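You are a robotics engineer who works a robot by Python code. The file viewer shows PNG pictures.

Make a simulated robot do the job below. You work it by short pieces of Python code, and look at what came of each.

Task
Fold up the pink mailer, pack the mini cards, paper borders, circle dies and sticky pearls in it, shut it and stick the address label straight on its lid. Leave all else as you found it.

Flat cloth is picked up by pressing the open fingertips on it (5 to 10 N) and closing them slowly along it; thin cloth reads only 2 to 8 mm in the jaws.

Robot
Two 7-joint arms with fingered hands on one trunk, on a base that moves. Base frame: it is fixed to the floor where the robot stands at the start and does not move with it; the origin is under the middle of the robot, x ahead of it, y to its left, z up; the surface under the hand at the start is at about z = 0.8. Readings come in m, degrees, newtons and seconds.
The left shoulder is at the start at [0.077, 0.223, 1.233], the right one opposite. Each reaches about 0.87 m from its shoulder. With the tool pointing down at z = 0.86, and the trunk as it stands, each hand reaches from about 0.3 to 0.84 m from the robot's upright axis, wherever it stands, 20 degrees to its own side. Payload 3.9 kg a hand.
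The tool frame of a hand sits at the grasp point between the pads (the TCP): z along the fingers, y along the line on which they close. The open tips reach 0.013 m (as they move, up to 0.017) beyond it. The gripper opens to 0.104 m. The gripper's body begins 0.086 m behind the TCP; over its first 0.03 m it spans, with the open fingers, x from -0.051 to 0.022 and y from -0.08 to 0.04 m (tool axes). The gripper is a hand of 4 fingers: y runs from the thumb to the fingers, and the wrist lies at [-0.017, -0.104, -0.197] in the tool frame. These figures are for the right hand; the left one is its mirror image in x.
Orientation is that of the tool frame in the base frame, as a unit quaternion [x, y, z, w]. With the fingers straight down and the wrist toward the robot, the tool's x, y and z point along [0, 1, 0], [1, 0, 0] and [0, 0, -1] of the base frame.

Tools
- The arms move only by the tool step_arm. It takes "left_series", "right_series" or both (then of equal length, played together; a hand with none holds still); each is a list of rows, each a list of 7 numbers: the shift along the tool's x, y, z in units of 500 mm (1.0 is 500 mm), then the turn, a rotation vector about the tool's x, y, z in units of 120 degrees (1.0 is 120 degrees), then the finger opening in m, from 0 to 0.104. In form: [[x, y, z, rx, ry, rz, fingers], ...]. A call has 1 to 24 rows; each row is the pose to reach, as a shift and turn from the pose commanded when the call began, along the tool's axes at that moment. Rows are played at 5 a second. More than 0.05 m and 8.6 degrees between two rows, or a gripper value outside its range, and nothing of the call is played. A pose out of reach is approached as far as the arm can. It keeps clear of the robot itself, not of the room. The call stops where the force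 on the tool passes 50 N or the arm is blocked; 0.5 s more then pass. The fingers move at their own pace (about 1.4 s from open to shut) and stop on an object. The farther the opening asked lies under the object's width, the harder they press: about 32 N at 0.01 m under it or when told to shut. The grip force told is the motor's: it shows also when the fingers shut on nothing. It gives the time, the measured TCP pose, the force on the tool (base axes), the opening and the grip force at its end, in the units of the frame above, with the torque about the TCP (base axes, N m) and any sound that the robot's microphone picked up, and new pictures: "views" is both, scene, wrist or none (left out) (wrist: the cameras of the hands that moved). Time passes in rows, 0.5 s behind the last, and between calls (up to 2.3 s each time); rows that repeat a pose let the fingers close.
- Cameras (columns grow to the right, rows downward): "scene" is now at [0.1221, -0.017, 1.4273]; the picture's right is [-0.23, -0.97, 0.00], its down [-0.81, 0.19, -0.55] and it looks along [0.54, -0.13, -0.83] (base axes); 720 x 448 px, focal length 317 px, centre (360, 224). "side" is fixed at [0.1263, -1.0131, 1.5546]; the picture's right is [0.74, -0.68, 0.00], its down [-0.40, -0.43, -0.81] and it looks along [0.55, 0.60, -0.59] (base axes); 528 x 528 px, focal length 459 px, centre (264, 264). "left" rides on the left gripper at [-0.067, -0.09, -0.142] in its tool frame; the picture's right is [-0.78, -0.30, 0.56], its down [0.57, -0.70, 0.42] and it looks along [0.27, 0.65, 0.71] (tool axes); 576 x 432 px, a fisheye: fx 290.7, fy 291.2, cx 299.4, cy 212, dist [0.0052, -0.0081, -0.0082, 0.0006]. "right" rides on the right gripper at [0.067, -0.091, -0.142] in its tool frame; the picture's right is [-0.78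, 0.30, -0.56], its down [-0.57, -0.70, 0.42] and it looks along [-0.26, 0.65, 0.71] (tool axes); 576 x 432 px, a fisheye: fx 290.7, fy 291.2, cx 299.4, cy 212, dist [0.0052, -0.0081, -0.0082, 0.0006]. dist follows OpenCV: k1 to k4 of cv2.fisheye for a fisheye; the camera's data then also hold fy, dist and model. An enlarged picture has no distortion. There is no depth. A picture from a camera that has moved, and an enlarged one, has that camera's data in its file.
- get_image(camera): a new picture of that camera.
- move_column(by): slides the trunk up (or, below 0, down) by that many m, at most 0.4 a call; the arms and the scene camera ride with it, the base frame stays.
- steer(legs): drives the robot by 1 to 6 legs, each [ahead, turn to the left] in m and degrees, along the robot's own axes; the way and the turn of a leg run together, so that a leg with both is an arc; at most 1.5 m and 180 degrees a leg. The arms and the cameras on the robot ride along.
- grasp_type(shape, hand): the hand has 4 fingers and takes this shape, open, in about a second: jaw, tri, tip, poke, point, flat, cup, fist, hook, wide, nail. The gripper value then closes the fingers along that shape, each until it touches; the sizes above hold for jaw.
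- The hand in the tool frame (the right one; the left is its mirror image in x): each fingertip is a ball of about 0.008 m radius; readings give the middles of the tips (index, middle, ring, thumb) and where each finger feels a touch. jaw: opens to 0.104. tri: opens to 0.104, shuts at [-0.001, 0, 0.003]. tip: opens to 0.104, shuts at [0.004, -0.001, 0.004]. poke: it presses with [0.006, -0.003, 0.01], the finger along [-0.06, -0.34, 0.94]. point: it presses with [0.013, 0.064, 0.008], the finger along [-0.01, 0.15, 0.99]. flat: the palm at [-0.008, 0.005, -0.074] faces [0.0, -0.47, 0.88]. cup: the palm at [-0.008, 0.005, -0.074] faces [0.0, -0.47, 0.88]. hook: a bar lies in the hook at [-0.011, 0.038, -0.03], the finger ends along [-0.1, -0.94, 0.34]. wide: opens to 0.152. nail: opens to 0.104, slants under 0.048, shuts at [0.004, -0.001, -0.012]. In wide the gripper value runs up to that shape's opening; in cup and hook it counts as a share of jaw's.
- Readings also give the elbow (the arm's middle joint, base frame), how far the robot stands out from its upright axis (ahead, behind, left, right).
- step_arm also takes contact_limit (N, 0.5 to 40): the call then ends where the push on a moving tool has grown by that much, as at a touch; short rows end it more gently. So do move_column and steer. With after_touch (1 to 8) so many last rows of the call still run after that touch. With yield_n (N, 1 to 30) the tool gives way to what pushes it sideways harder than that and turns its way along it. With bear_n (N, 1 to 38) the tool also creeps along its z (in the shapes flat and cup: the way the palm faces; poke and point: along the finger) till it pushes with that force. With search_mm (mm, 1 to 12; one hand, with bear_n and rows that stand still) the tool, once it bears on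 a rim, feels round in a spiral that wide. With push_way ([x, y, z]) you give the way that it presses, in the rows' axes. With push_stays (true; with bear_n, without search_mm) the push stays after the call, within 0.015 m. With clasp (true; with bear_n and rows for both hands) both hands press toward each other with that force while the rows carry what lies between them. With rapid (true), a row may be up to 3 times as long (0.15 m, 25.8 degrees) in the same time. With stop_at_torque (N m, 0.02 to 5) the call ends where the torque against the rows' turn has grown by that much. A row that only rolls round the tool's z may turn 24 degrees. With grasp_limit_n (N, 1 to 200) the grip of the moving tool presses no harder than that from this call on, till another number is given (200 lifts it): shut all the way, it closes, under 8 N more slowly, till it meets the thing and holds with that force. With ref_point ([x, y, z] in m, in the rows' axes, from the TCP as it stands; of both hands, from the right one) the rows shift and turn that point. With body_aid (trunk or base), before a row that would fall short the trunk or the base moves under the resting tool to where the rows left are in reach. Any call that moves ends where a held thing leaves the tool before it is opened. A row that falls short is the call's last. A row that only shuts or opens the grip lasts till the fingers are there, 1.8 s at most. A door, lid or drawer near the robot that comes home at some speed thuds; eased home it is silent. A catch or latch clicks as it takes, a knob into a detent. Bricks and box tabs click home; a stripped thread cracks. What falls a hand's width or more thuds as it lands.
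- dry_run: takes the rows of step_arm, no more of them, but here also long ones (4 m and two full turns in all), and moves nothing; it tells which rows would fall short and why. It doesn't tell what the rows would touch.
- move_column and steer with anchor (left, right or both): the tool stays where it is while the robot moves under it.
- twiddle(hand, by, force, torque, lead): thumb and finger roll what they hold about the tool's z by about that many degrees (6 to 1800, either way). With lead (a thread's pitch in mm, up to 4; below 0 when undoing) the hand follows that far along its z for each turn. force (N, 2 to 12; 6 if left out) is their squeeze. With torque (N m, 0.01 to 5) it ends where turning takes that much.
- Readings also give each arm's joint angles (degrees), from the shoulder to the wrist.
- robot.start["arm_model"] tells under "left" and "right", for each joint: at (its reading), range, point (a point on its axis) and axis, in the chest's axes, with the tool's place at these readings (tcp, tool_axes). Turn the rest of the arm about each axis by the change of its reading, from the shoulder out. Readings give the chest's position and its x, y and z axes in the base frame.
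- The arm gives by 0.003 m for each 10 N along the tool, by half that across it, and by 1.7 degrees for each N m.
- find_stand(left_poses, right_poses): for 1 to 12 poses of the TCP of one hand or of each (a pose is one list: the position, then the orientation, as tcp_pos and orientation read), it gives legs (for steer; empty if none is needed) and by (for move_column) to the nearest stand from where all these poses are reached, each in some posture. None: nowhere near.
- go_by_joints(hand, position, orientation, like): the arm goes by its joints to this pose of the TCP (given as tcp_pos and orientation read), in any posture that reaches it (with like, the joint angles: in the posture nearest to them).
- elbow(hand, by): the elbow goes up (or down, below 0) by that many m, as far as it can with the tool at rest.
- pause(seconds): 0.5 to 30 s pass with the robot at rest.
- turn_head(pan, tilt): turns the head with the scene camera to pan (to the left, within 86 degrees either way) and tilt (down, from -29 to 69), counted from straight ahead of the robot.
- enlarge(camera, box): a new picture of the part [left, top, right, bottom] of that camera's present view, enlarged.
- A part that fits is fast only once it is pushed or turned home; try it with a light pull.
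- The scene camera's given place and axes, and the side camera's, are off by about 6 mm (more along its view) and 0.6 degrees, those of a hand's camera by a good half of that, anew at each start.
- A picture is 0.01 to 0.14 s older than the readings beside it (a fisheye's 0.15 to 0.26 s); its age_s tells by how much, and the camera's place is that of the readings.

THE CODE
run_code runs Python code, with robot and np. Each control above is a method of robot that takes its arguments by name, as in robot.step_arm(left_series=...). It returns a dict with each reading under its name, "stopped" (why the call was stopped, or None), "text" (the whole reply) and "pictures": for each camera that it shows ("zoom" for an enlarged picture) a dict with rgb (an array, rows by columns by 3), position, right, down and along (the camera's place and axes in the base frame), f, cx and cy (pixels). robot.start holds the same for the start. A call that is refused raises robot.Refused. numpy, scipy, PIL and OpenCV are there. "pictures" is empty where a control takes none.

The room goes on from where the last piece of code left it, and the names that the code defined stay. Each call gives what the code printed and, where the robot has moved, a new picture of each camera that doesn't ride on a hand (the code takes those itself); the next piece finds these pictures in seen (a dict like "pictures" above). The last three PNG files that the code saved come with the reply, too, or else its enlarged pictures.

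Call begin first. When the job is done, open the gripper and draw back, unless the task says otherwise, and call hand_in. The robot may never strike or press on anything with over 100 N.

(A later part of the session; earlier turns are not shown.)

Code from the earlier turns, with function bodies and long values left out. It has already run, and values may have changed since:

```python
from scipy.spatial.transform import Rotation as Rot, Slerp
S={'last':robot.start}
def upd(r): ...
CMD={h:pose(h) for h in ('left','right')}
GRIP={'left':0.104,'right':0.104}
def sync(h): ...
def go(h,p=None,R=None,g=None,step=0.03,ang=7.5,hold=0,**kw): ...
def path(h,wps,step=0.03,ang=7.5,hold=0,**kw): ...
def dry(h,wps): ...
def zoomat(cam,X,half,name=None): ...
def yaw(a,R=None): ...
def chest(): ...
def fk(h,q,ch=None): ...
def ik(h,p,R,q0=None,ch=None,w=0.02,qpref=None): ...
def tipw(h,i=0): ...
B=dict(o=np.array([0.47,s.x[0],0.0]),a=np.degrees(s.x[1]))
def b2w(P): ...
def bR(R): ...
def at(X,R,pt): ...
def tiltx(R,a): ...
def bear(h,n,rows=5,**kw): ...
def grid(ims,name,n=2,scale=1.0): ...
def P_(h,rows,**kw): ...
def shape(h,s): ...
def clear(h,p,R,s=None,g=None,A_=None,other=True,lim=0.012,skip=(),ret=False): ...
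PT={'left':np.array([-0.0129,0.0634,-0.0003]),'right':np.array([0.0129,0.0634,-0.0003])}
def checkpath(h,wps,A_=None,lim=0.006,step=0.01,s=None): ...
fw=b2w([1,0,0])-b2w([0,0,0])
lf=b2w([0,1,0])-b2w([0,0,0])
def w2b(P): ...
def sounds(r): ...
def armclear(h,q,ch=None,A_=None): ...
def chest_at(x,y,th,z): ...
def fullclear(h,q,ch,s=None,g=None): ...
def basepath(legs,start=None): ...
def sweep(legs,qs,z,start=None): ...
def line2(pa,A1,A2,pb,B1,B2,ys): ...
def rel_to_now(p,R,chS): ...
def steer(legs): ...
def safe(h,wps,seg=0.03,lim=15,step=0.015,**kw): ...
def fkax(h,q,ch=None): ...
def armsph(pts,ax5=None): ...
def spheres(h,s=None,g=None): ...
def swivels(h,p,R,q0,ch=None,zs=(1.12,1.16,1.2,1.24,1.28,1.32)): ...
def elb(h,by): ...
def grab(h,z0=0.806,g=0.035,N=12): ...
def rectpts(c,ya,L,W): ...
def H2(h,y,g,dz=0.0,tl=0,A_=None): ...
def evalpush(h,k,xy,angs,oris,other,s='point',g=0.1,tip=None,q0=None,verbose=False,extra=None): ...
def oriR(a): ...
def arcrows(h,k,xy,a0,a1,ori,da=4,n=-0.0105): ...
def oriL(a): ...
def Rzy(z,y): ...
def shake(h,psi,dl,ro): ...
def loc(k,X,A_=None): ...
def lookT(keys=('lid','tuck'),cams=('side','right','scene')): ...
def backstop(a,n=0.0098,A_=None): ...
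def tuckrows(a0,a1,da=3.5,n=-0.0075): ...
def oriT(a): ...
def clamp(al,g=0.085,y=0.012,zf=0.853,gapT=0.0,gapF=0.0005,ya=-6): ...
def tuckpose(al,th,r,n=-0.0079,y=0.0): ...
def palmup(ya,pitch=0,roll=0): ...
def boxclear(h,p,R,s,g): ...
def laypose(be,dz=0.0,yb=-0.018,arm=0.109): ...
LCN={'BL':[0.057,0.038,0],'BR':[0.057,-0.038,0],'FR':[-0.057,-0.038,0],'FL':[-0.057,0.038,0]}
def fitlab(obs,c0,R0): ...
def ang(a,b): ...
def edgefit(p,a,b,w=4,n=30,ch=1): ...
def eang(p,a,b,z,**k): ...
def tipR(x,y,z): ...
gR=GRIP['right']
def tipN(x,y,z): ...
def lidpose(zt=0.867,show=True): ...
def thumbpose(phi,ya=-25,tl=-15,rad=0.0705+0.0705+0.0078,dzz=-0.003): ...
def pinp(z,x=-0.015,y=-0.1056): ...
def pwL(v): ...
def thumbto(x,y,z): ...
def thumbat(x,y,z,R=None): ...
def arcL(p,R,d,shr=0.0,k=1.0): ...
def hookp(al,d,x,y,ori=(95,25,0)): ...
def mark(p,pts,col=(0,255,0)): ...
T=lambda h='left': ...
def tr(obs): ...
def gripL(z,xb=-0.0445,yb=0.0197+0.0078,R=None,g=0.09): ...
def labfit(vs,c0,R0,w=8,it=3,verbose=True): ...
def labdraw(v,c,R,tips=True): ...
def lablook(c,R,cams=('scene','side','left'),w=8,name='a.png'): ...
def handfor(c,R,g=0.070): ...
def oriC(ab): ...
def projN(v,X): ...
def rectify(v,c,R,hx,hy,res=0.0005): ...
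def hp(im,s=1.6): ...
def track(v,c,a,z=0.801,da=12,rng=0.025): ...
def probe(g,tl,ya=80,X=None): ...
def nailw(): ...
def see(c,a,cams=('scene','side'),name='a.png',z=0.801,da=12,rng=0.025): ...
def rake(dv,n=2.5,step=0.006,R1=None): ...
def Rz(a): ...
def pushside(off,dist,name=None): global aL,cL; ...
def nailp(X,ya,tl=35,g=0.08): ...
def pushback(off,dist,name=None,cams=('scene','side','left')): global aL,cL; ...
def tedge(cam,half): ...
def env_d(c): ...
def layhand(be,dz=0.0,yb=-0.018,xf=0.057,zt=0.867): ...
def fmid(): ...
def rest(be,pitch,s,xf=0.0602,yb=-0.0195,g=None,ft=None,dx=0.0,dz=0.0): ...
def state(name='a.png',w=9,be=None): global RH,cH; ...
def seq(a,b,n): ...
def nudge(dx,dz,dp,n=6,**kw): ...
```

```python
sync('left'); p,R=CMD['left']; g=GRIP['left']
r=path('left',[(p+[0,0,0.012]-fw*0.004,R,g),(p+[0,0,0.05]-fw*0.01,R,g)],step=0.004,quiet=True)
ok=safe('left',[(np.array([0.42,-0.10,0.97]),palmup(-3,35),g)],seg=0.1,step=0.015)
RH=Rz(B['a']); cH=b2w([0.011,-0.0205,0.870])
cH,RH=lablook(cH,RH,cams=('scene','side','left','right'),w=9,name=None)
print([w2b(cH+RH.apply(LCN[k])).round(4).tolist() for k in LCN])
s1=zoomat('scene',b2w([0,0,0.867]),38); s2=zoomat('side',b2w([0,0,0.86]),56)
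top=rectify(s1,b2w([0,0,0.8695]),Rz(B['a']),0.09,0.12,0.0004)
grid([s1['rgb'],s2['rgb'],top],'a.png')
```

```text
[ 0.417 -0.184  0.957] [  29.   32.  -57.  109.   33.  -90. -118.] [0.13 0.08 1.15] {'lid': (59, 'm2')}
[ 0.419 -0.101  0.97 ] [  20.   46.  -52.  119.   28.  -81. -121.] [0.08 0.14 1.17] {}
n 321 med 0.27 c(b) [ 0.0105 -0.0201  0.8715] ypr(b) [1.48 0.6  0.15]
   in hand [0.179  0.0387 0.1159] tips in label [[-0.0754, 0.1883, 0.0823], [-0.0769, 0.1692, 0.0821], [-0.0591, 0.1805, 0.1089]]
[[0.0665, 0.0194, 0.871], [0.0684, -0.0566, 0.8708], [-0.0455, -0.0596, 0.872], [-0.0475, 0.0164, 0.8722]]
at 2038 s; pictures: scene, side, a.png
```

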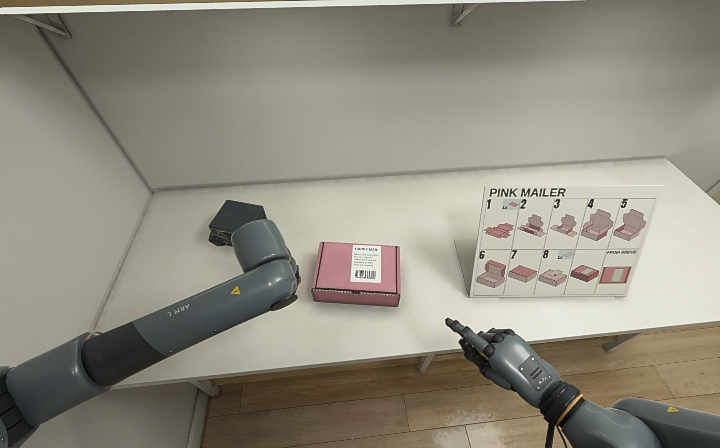

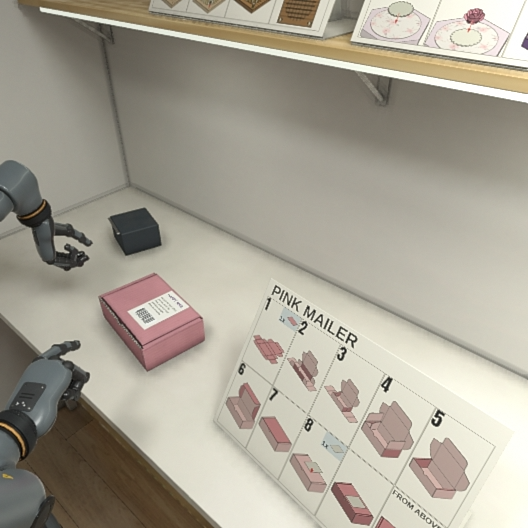

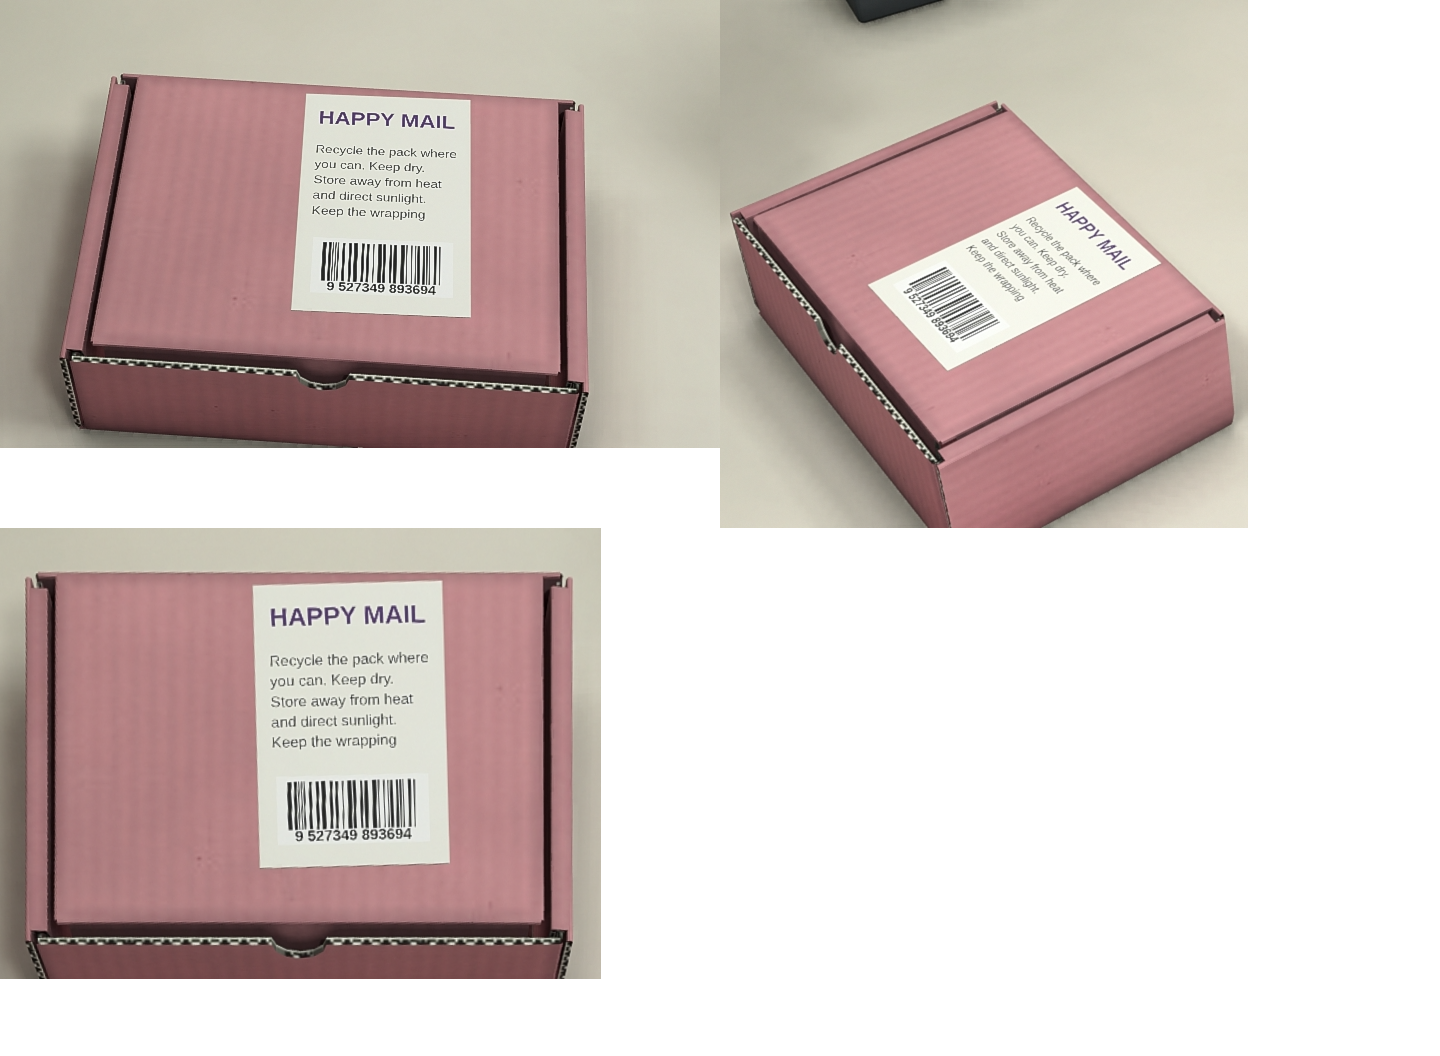

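```python
ok=safe('left',[(np.array([0.39,-0.08,1.02]),palmup(-3,35),0.03)],seg=0.1,step=0.015)
pT=np.array([0.40,-0.06,1.03]); RT=tiltx(yaw(-5),5)
qT,e,a,pts=ik('left',pT,RT,q0=[0,45,-30,125,10,-70,45],qpref=np.array([0,40,-25,120,15,-70,45]),w=0.1); print(qT.round(),e,pts[3].round(3))
q0=np.array(S['last']['left_joint angles'])
for t in np.linspace(0,1,7):
    q=q0+(qT-q0)*t; pp_,RR,pts=fk('left',q,chest()); print(round(t,2),pp_.round(2),pts[3].round(2),{k:v for k,v in fullclear('left',q,chest()).items() if v[0]<130})
```

```text
[ 0.387 -0.081  1.018] [  16.   52.  -46.  131.   32.  -87. -120.] [0.06 0.18 1.18] {}
[  7.  42. -27. 125.  22. -80.  39.] 9.300089959742947e-06 [0.028 0.143 1.147]
0.0 [ 0.39 -0.08  1.02] [0.06 0.17 1.19] {}
0.17 [ 0.39 -0.06  1.02] [0.06 0.17 1.18] {}
0.33 [ 0.39 -0.05  1.02] [0.05 0.16 1.17] {}
0.5 [ 0.38 -0.05  1.02] [0.05 0.16 1.17] {}
0.67 [ 0.38 -0.05  1.02] [0.04 0.15 1.16] {}
0.83 [ 0.39 -0.05  1.02] [0.03 0.15 1.15] {}
1.0 [ 0.4  -0.06  1.03] [0.03 0.14 1.15] {}
at 2039 s; pictures: scene, side
```

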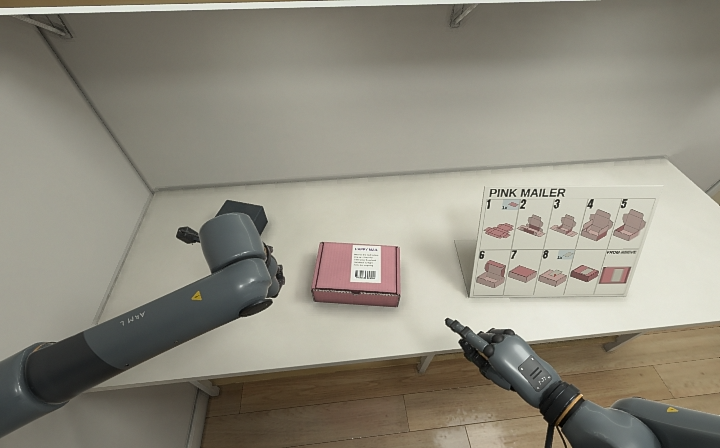

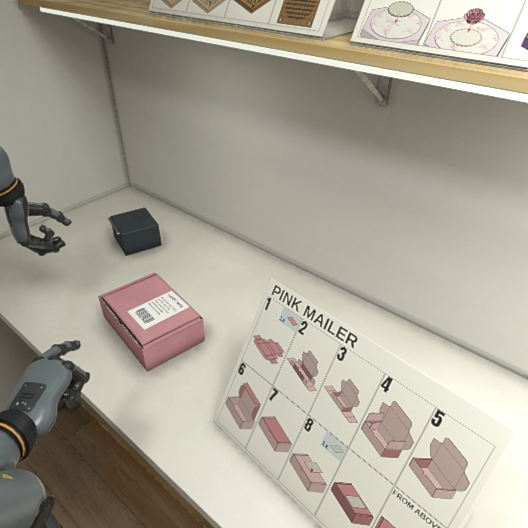

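```python
r=upd(robot.go_by_joints(hand='left',position=[float(x) for x in pT],orientation=[float(x) for x in RT.as_quat()],like=[float(x) for x in qT])); sync('left'); print(r['stopped'],r['left_joint angles'],r['left_elbow'])
r=shape('left','nail'); sync('left')
r=go('left',g=0.08,hold=5,quiet=True); print(r['left_fingertips'])
sweep([(0.12,0)],{h:S['last'][h+'_joint angles'] for h in('left','right')},chest()[0][2])
r=steer([(0.12,0)])
X1=b2w([0.0715,-0.025,0.870])
w=[nailp(X1+[-0.02,0.08,0.10],B['a']),nailp(X1+[0,0,0.05],B['a']),nailp(X1+[0,0,0.008],B['a'])]
print(checkpath('left',w,lim=0.04,s='tip')); print(dry('left',w))
ok=safe('left',w,seg=0.1,step=0.015,lim=3)
upd(robot.pause(seconds=0.5))
Xn=nailw(); print(w2b(Xn))
z1=zoomat('side',Xn,20); z2=zoomat('left',Xn,50); z3=zoomat('scene',Xn,24); z4=zoomat('right',Xn,36)
LP=[cH+RH.apply(LCN[k]) for k in LCN]
grid([mark(v,LP+[Xn]) for v in (z1,z2,z3,z4)],'a.png')
```

```text
None [6.9, 41.2, -27.1, 125.3, 21.3, -80.9, 38.6] [0.028, 0.1394, 1.1465]
left nail 0.0991 [[-0.0111, 0.0579, 0.0029], [0.0112, -0.0043, -0.0421], [0.0301, -0.0069, -0.0543], [-0.0008, -0.0592, 0.0026]]
[[-0.0113, 0.0474, 0.003], [0.0109, -0.0027, -0.0462], [0.0301, -0.0069, -0.0543], [-0.0006, -0.0488, 0.0025]]
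left {}
right {}
None [0.0209, -0.2579, 0.9] [0.0212, -0.2623, 1.3652] {}
{'K': (11.3, 'itip'), 'lid': (10.1, 'itip')}
every row is in reach
left fingertips at the last pose, as now bent (base frame): [[0.545, -0.292, 0.887], [0.534, -0.269, 0.957], [0.537, -0.25, 0.966], [0.468, -0.276, 0.943]]
[ 0.497 -0.157  1.016] [  23.   27.  -37.  113.   30. -103.   46.] [0.23 0.07 1.13] {}
[ 0.502 -0.246  0.98 ] [  33.   14.  -44.   94.   32. -104.   51.] [ 0.27 -0.    1.14] {}
[ 0.51  -0.278  0.917] [ 37.  12. -53.  81.  35. -91.  54.] [ 0.29 -0.02  1.15] {'lid': (22, 'itip')}
[ 0.0751 -0.0246  0.8775]
at 2053 s; pictures: scene, side, a.png
```

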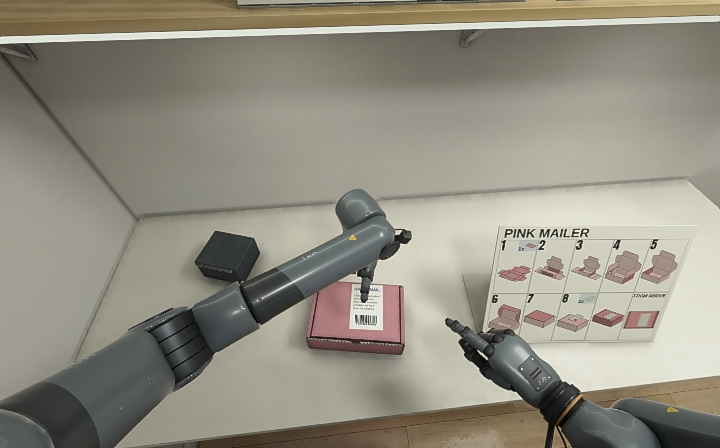

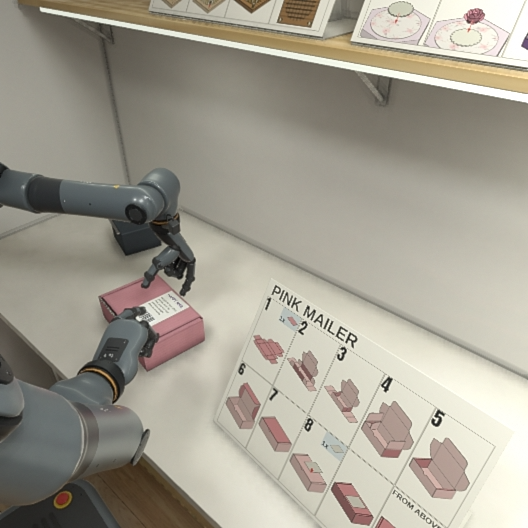

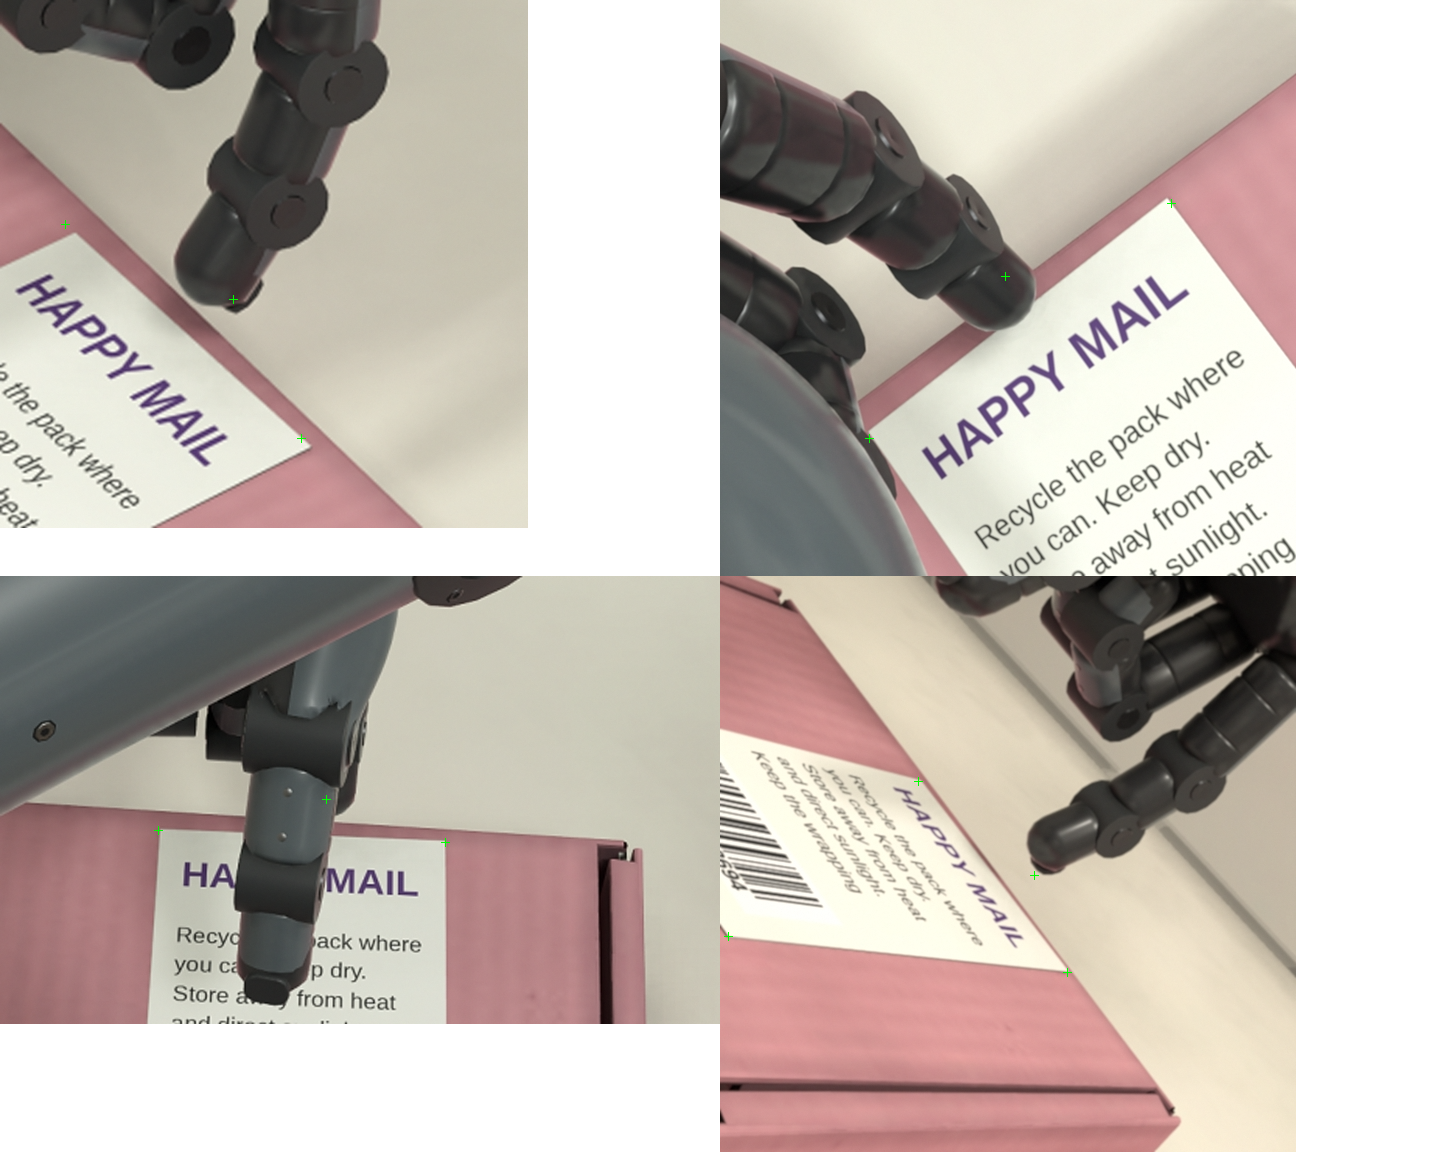

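```python
p,R=CMD['left']
r=go('left',p-fw*0.0036+[0,0,-0.003],step=0.002,hold=2,quiet=True); print(w2b(nailw()).round(4))
p,R=CMD['left']
r=go('left',p+[0,0,-0.008],step=0.001,contact_limit=1.0,quiet=True); print(r['stopped'],r.get('left_touch'),r['left_contact_force'])
upd(robot.pause(seconds=0.5))
Xn=nailw(); print(w2b(Xn),S['last'].get('left_mean force'),S['last'].get('left_touch'))
z1=zoomat('side',Xn,20); z2=zoomat('left',Xn,50); z4=zoomat('right',Xn,36)
grid([mark(v,[Xn]) for v in (z1,z2,z4)],'a.png')
```

```text
[ 0.0703 -0.0244  0.8763]
stopped in row 8 (left hand): the force on the tool changed by as much as was asked; the commanded pose now lies on the row's line, as far along as the tool got [[-0.0093, 0.0519, 0.0129], None, None, None] [0.3, -0.1, 0.5]
[ 0.0682 -0.0242  0.8668] [-0.07, 0.07, 1.06] [[-0.0083, 0.0519, 0.0119], None, None, None]
at 2057 s; pictures: scene, side, a.png
```

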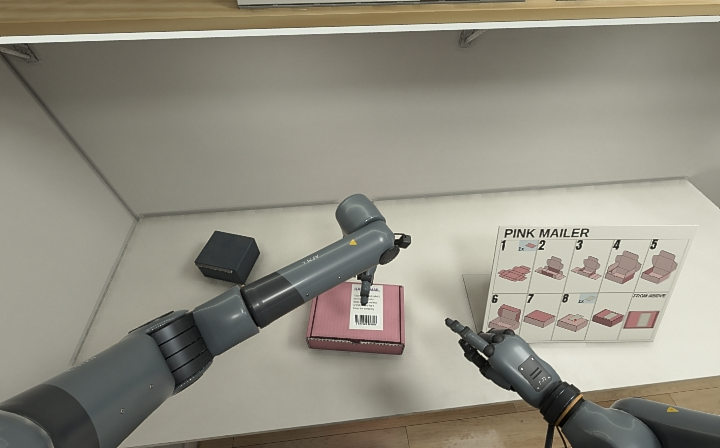

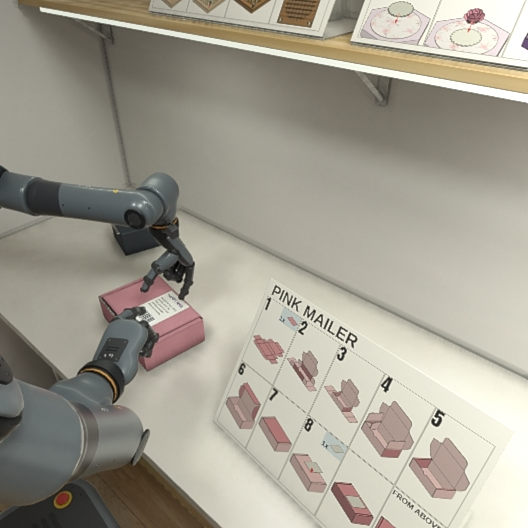

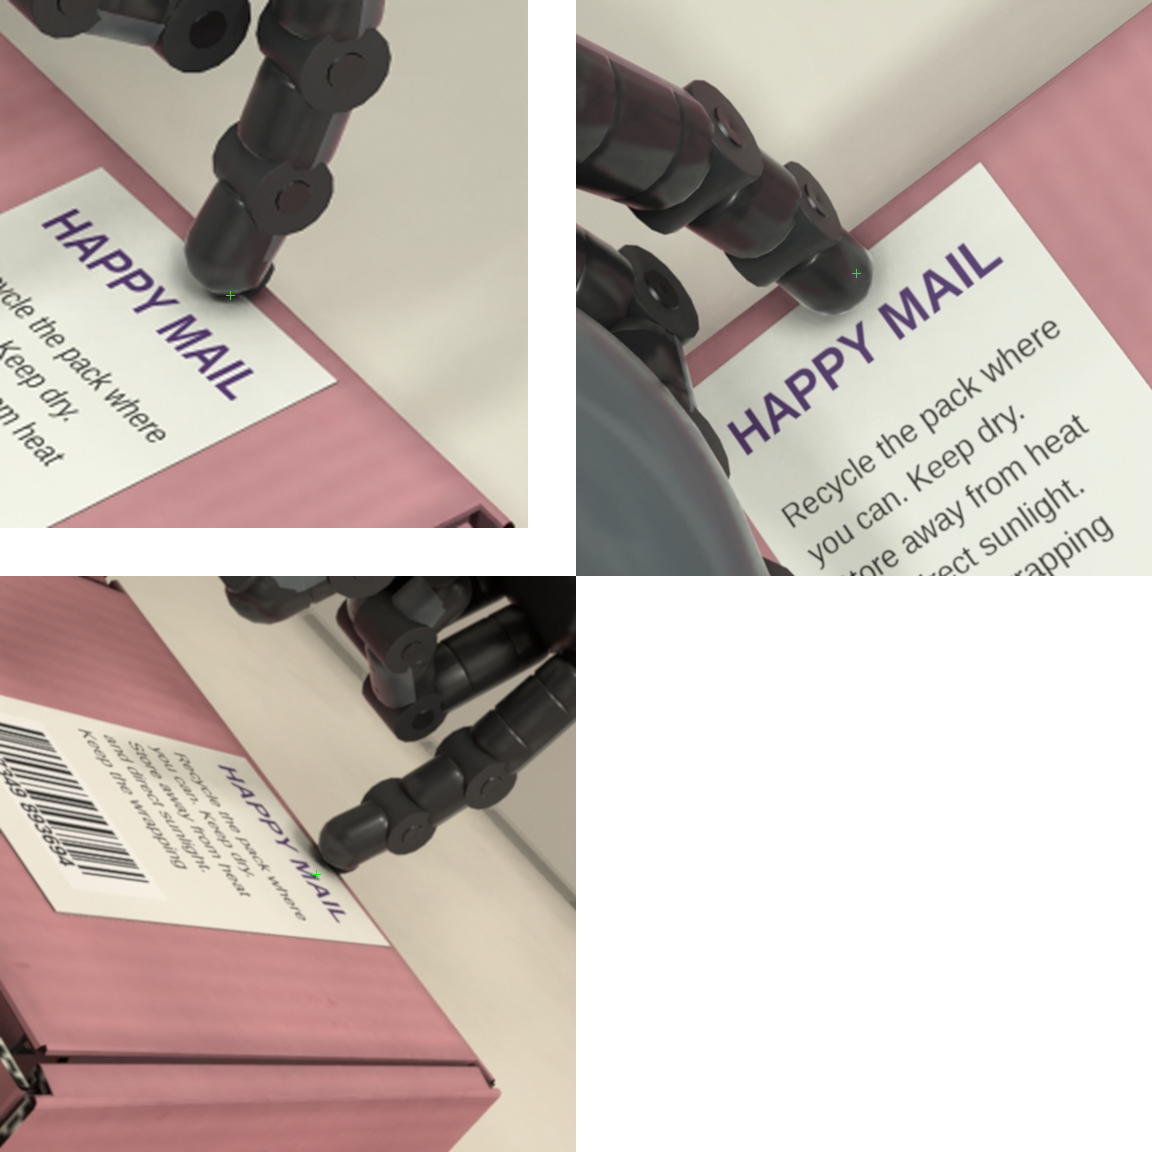

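```python
def rel(name='a.png'):
    # label against lid, from the side camera (fixed) and the scene camera
    out=[]; ims=[]
    for cam,hf in (('side',50),('scene',38)):
        v=zoomat(cam,b2w([0,0,0.867]),hf); im=rectify(v,b2w([0,0,0.8695]),Rz(B['a']),0.09,0.12,0.0004); ims.append(im)
        t=track(v,cH,B['a']+1,0.8695,6,0.02); out.append((cam,round(float(t[0]),2),w2b(t[1])[:2].round(4).tolist(),round(t[2]-B['a'],1)))
    print(out)
    if name: grid(ims,name)
rel(None)
r=rake(-fw*0.004,n=1.2,step=0.001)
rel()
```

```text
[('side', 0.6, [0.0115, -0.0206], np.float64(1.4)), ('scene', 0.68, [0.012, -0.02], np.float64(2.2))]
rake None [1.7, 0.4, 2.0] [ 0.5367 -0.2914  0.8657] [[-0.007, 0.0517, 0.0109], None, None, None]
[('side', 0.58, [0.0115, -0.0206], np.float64(1.4)), ('scene', 0.66, [0.012, -0.0206], np.float64(1.8))]
at 2058 s; pictures: scene, side, a.png
```

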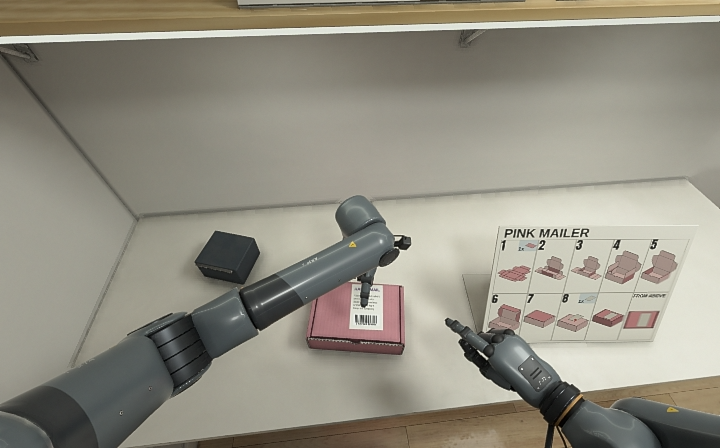

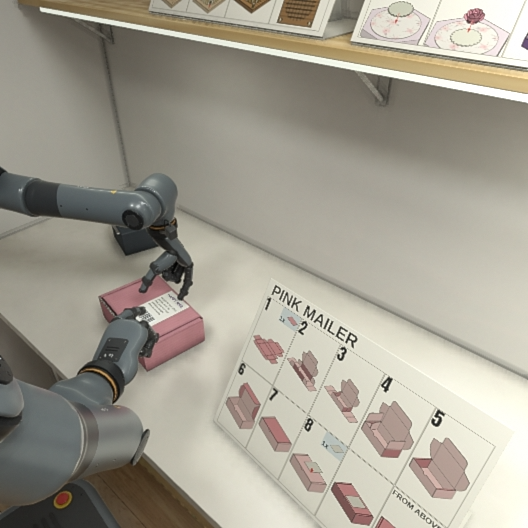

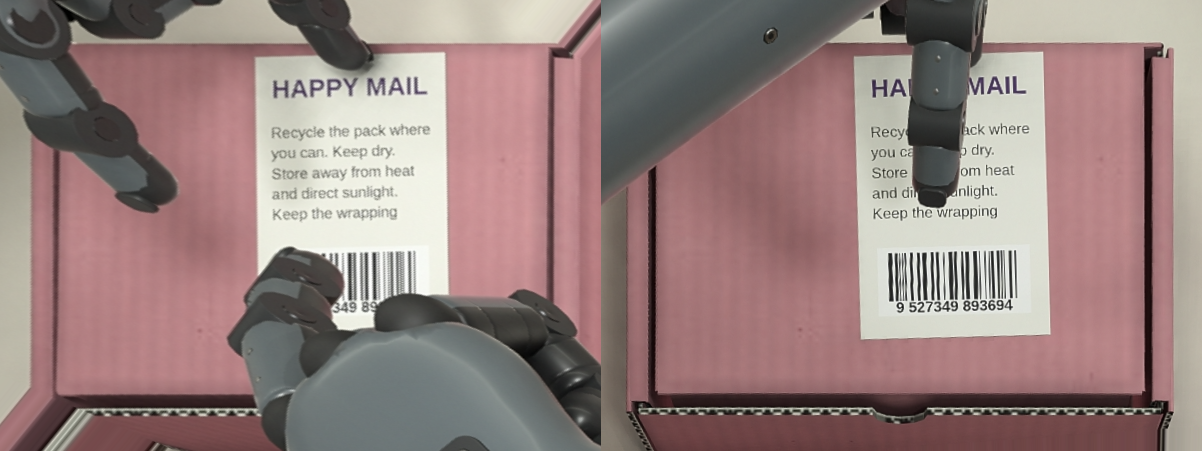

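```python
sync('left'); p,R=CMD['left']
r=path('left',[(p+[0,0,0.005],R,0.08),(p+[0,0,0.005]+fw*0.0065,R,0.08)],step=0.002,hold=1,quiet=True); print(w2b(nailw()).round(4))
p,R=CMD['left']
r=go('left',p+[0,0,-0.008],step=0.001,contact_limit=1.0,quiet=True); print(r['stopped'],r.get('left_touch'),r['left_contact_force'])
upd(robot.pause(seconds=0.5))
Xn=nailw(); print(w2b(Xn),S['last'].get('left_mean force'),S['last'].get('left_touch'))
z1=zoomat('side',Xn,14); z2=zoomat('left',Xn,40); z4=zoomat('right',Xn,36)
grid([v['rgb'] for v in (z1,z2,z4)],'a.png')
```

```text
[ 0.0717 -0.0235  0.8733]
stopped in row 8 (left hand): the force on the tool changed by as much as was asked; the commanded pose now lies on the row's line, as far along as the tool got [[-0.0068, 0.051, 0.0114], None, None, None] [0.2, 0.5, 1.2]
[ 0.0731 -0.0256  0.8682] [-0.42, -0.17, 0.67] [[-0.0068, 0.0505, 0.0119], None, None, None]
at 2063 s; pictures: scene, side, a.png
```

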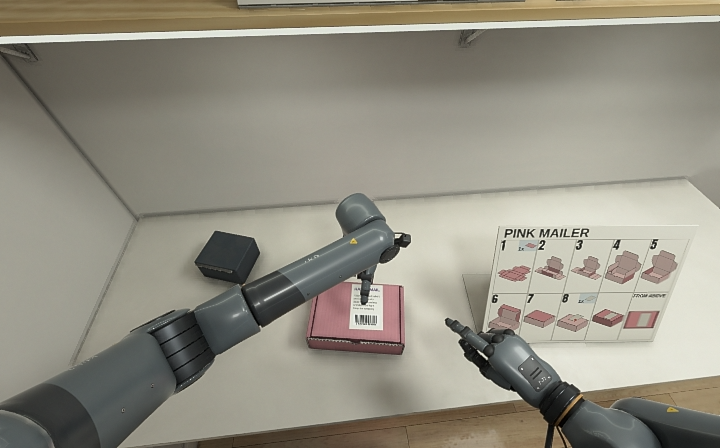

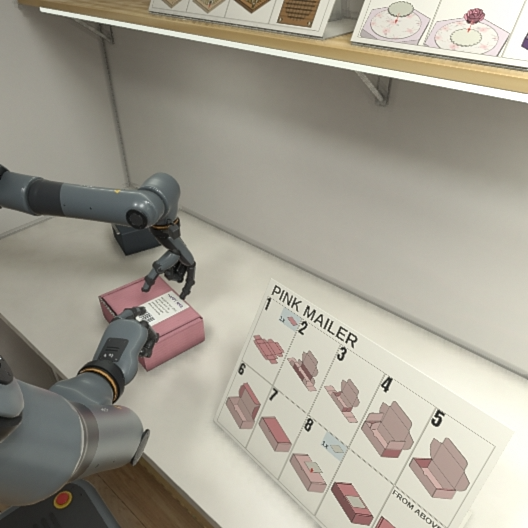

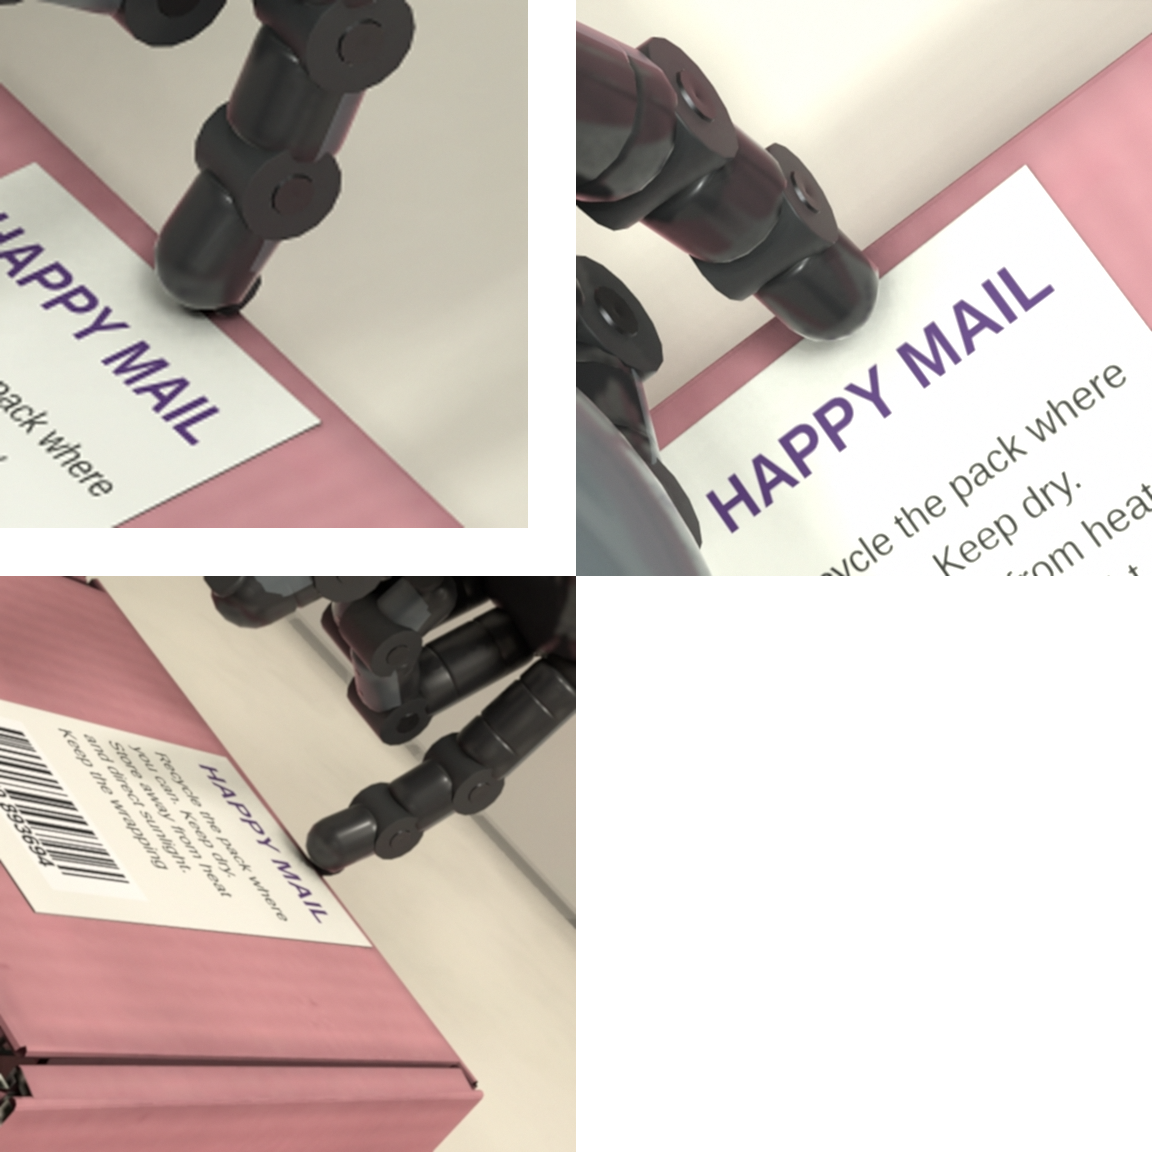

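```python
r=bear('left',1.2,rows=3,push_way=[float(x) for x in CMD['left'][1].inv().apply([0,0,-1])],quiet=True)
r=rake(-fw*0.009,n=1.2,step=0.001)
print(w2b(nailw()).round(4)); rel()
z1=zoomat('side',nailw(),14,'b.png')
```

```text
rake None [-0.1, 0.2, 1.0] [ 0.535  -0.2914  0.8682] [[-0.0069, 0.0506, 0.012], None, None, None]
[ 0.0636 -0.0247  0.8682]
[('side', 0.55, [0.011, -0.0206], np.float64(1.4)), ('scene', 0.68, [0.0115, -0.0201], np.float64(2.2))]
at 2066 s; pictures: scene, side, a.png, b.png
```

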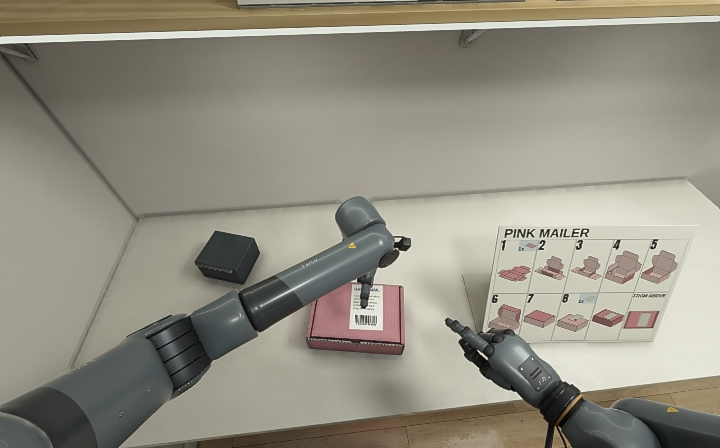

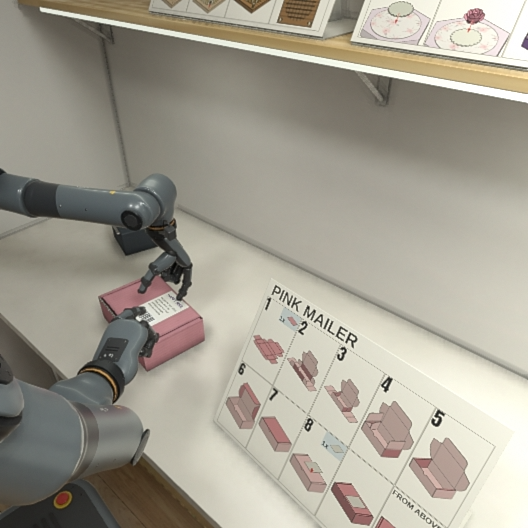

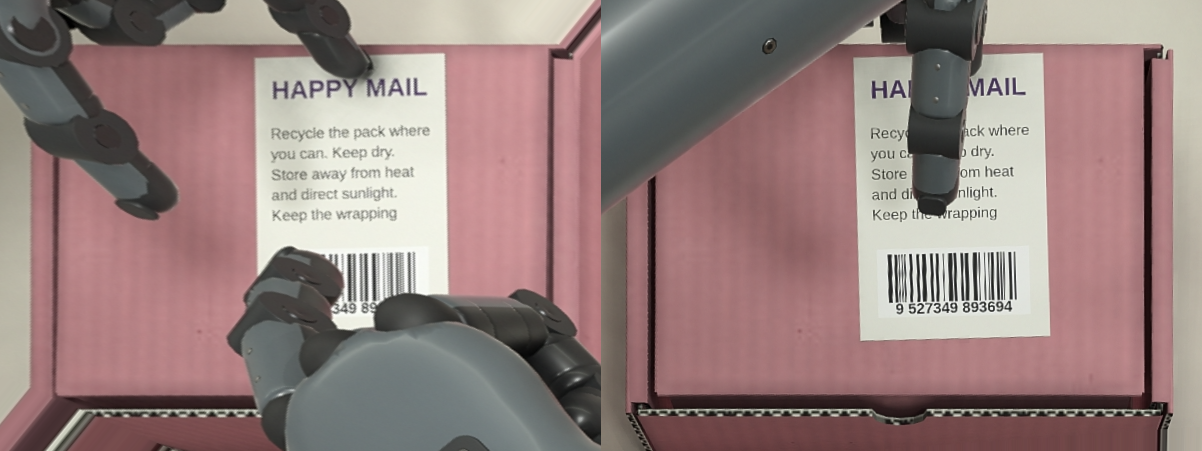

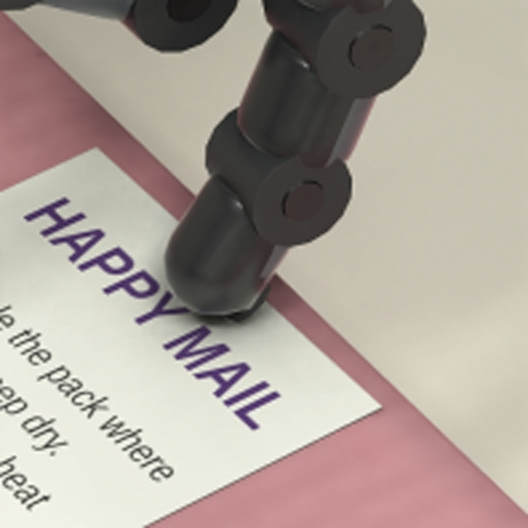

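```python
sync('left'); p,R=CMD['left']
r=path('left',[(p+[0,0,0.01],R,0.08),(p+[-0.01,0,0.07],R,0.08)],step=0.008,quiet=True)
r=shape('left','point'); sync('left'); gL=GRIP['left']
cS=b2w([0.011,-0.0204,0.868]); RS=Rz(B['a']+1.6)
Rp_=tiltx(bR(yaw(-20)),-8)
def pressp(lx,ly,dz): return (at(cS+RS.apply([lx,ly,0])+[0,0,0.008+dz],Rp_,PT['left']),Rp_,gL)
w=[pressp(0,0,0.05),pressp(0,0,0.006)]
print(checkpath('left',w,lim=0.04), clear('left',*pressp(0,0,0)[:2],lim=0.03), clear('left',*pressp(-0.04,-0.025,0)[:2],lim=0.05))
ok=safe('left',w,seg=0.1,step=0.012,lim=2)
def press(lx,ly,n=4):
    path('left',[pressp(lx,ly,0.007)],step=0.012,quiet=True)
    r=path('left',[pressp(lx,ly,-0.006)],step=0.0015,contact_limit=1.5,quiet=True); z0=tipw('left',0)[2]
    r=bear('left',n,rows=8,push_way=[float(x) for x in CMD['left'][1].inv().apply([0,0,-1])],quiet=True)
    print((lx,ly),'z touch %.4f pressed %.4f'%(z0-0.008,tipw('left',0)[2]-0.008),r.get('left_mean force'),r['stopped'],sounds(r))
    sync('left'); p,R=CMD['left']; go('left',p+[0,0,0.009],step=0.003,quiet=True)
if ok:
    press(0,0); rel()
```

```text
left point 0.0 [[-0.0131, 0.0646, -0.0013], [0.0107, -0.0076, -0.0498], [0.0303, -0.0115, -0.0551], [-0.0229, 0.0327, -0.0261]]
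{'lid': (2.7, 'itip'), 'tuck': (31.6, 'm2'), 'F': (39.3, 'm2')} {'lid': (-3.3, 'itip'), 'tuck': (27.1, 'm2')} {'F': (22.1, 'm1'), 'lid': (-4.3, 'itip'), 'tuck': (17.0, 'ttip'), 'dR': (42.6, 'itip'), 'rR': (46.3, 'itip'), 'IR': (45.2, 'itip')}
[ 0.456 -0.261  0.942] [ 20.  28. -61. 113.  10. -79.  56.] [0.21 0.07 1.12] {'lid': (54, 'itip')}
[ 0.43  -0.249  0.894] [  8.  37. -67. 112. -19. -52.  63.] [0.14 0.11 1.12] {'lid': (24, 'itip')}
[ 0.432 -0.248  0.872] [  8.  36. -68. 107. -21. -49.  65.] [0.14 0.11 1.12] {'lid': (3, 'itip')}
(0, 0) z touch 0.8679 pressed 0.8645 [-0.66, 0.26, 2.22] None {}
[('side', 0.51, [0.0102, -0.0231], np.float64(3.8)), ('scene', 0.55, [0.0105, -0.0201], np.float64(1.8))]
at 2080 s; pictures: scene, side, a.png
```

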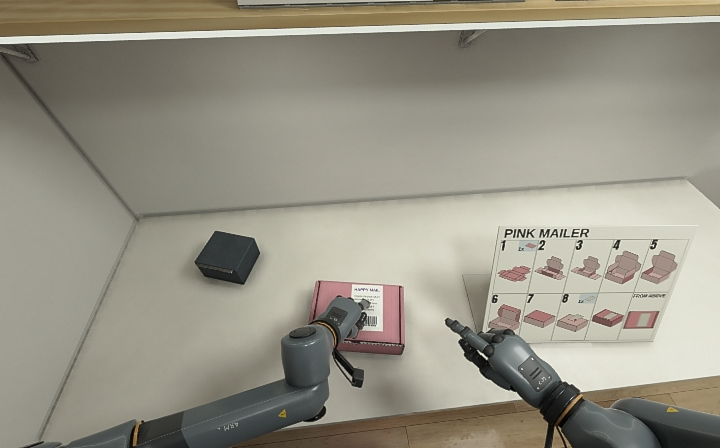

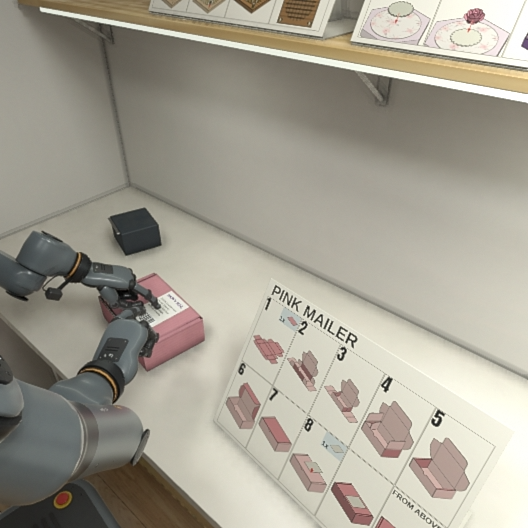

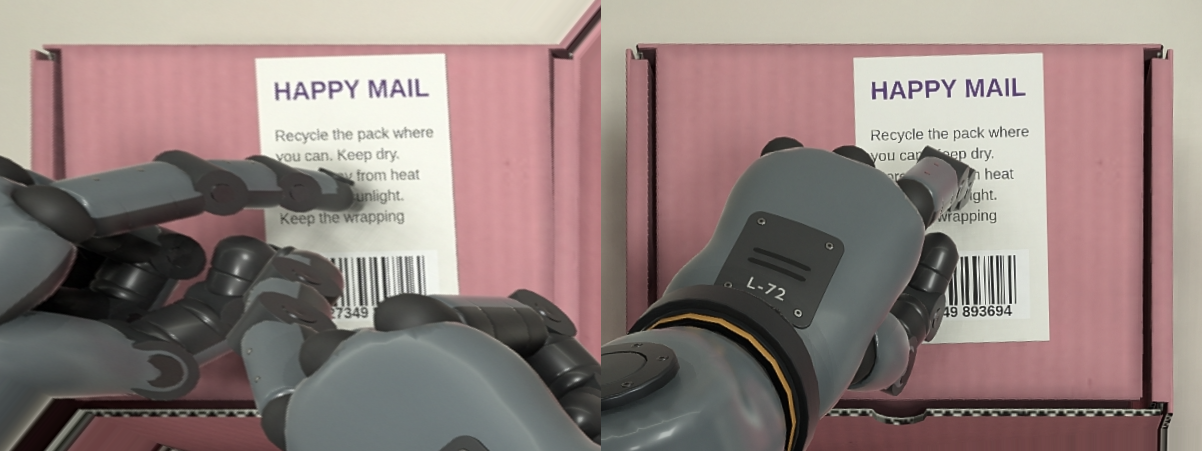

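```python
p,R=CMD['left']
ok=safe('left',[(p+[0,0,0.03],R,gL),(p+[0,0.13,0.06],R,gL)],seg=0.1,step=0.015)
p,R=CMD['right']
ok=safe('right',[(p+[-0.04,-0.02,-0.07],R,gR)],seg=0.1,step=0.015)
s1=zoomat('scene',b2w([0,0,0.867]),42); s2=zoomat('side',b2w([0,0,0.86]),56); s3=zoomat('right',b2w([-0.03,0,0.86]),90); s4=zoomat('left',b2w([-0.03,0,0.86]),100)
grid([s1['rgb'],s2['rgb'],s3['rgb'],s4['rgb']],'a.png')
c_,R_=labfit([s1,s2,s3,s4],b2w([0.011,-0.0204,0.866]),Rz(B['a']+1.6)*Rot.from_euler('y',-1.5,degrees=True),w=9)
print([w2b(c_+R_.apply(LCN[k])).round(4).tolist() for k in LCN])
```

```text
[ 0.43  -0.176  0.917] [  5.  51. -62. 121. -14. -47.  63.] [0.12 0.17 1.17] {'lid': (46, 'itip')}
[ 0.431 -0.119  0.932] [  2.  62. -58. 125. -11. -41.  64.] [0.11 0.2  1.21] {'lid': (62, 'itip')}
[ 0.313 -0.492  0.911] [ -10.   83.  -63.  106. -122.  -48.  165.] [ 0.08 -0.77  1.3 ] {}
n 370 med 0.27 c(b) [ 0.0122 -0.0197  0.8656] ypr(b) [ 1.45 -2.21  0.22]
[[0.0682, 0.0198, 0.868], [0.0701, -0.0562, 0.8677], [-0.0438, -0.0591, 0.8633], [-0.0457, 0.0169, 0.8636]]
at 2085 s; pictures: scene, side, a.png
```

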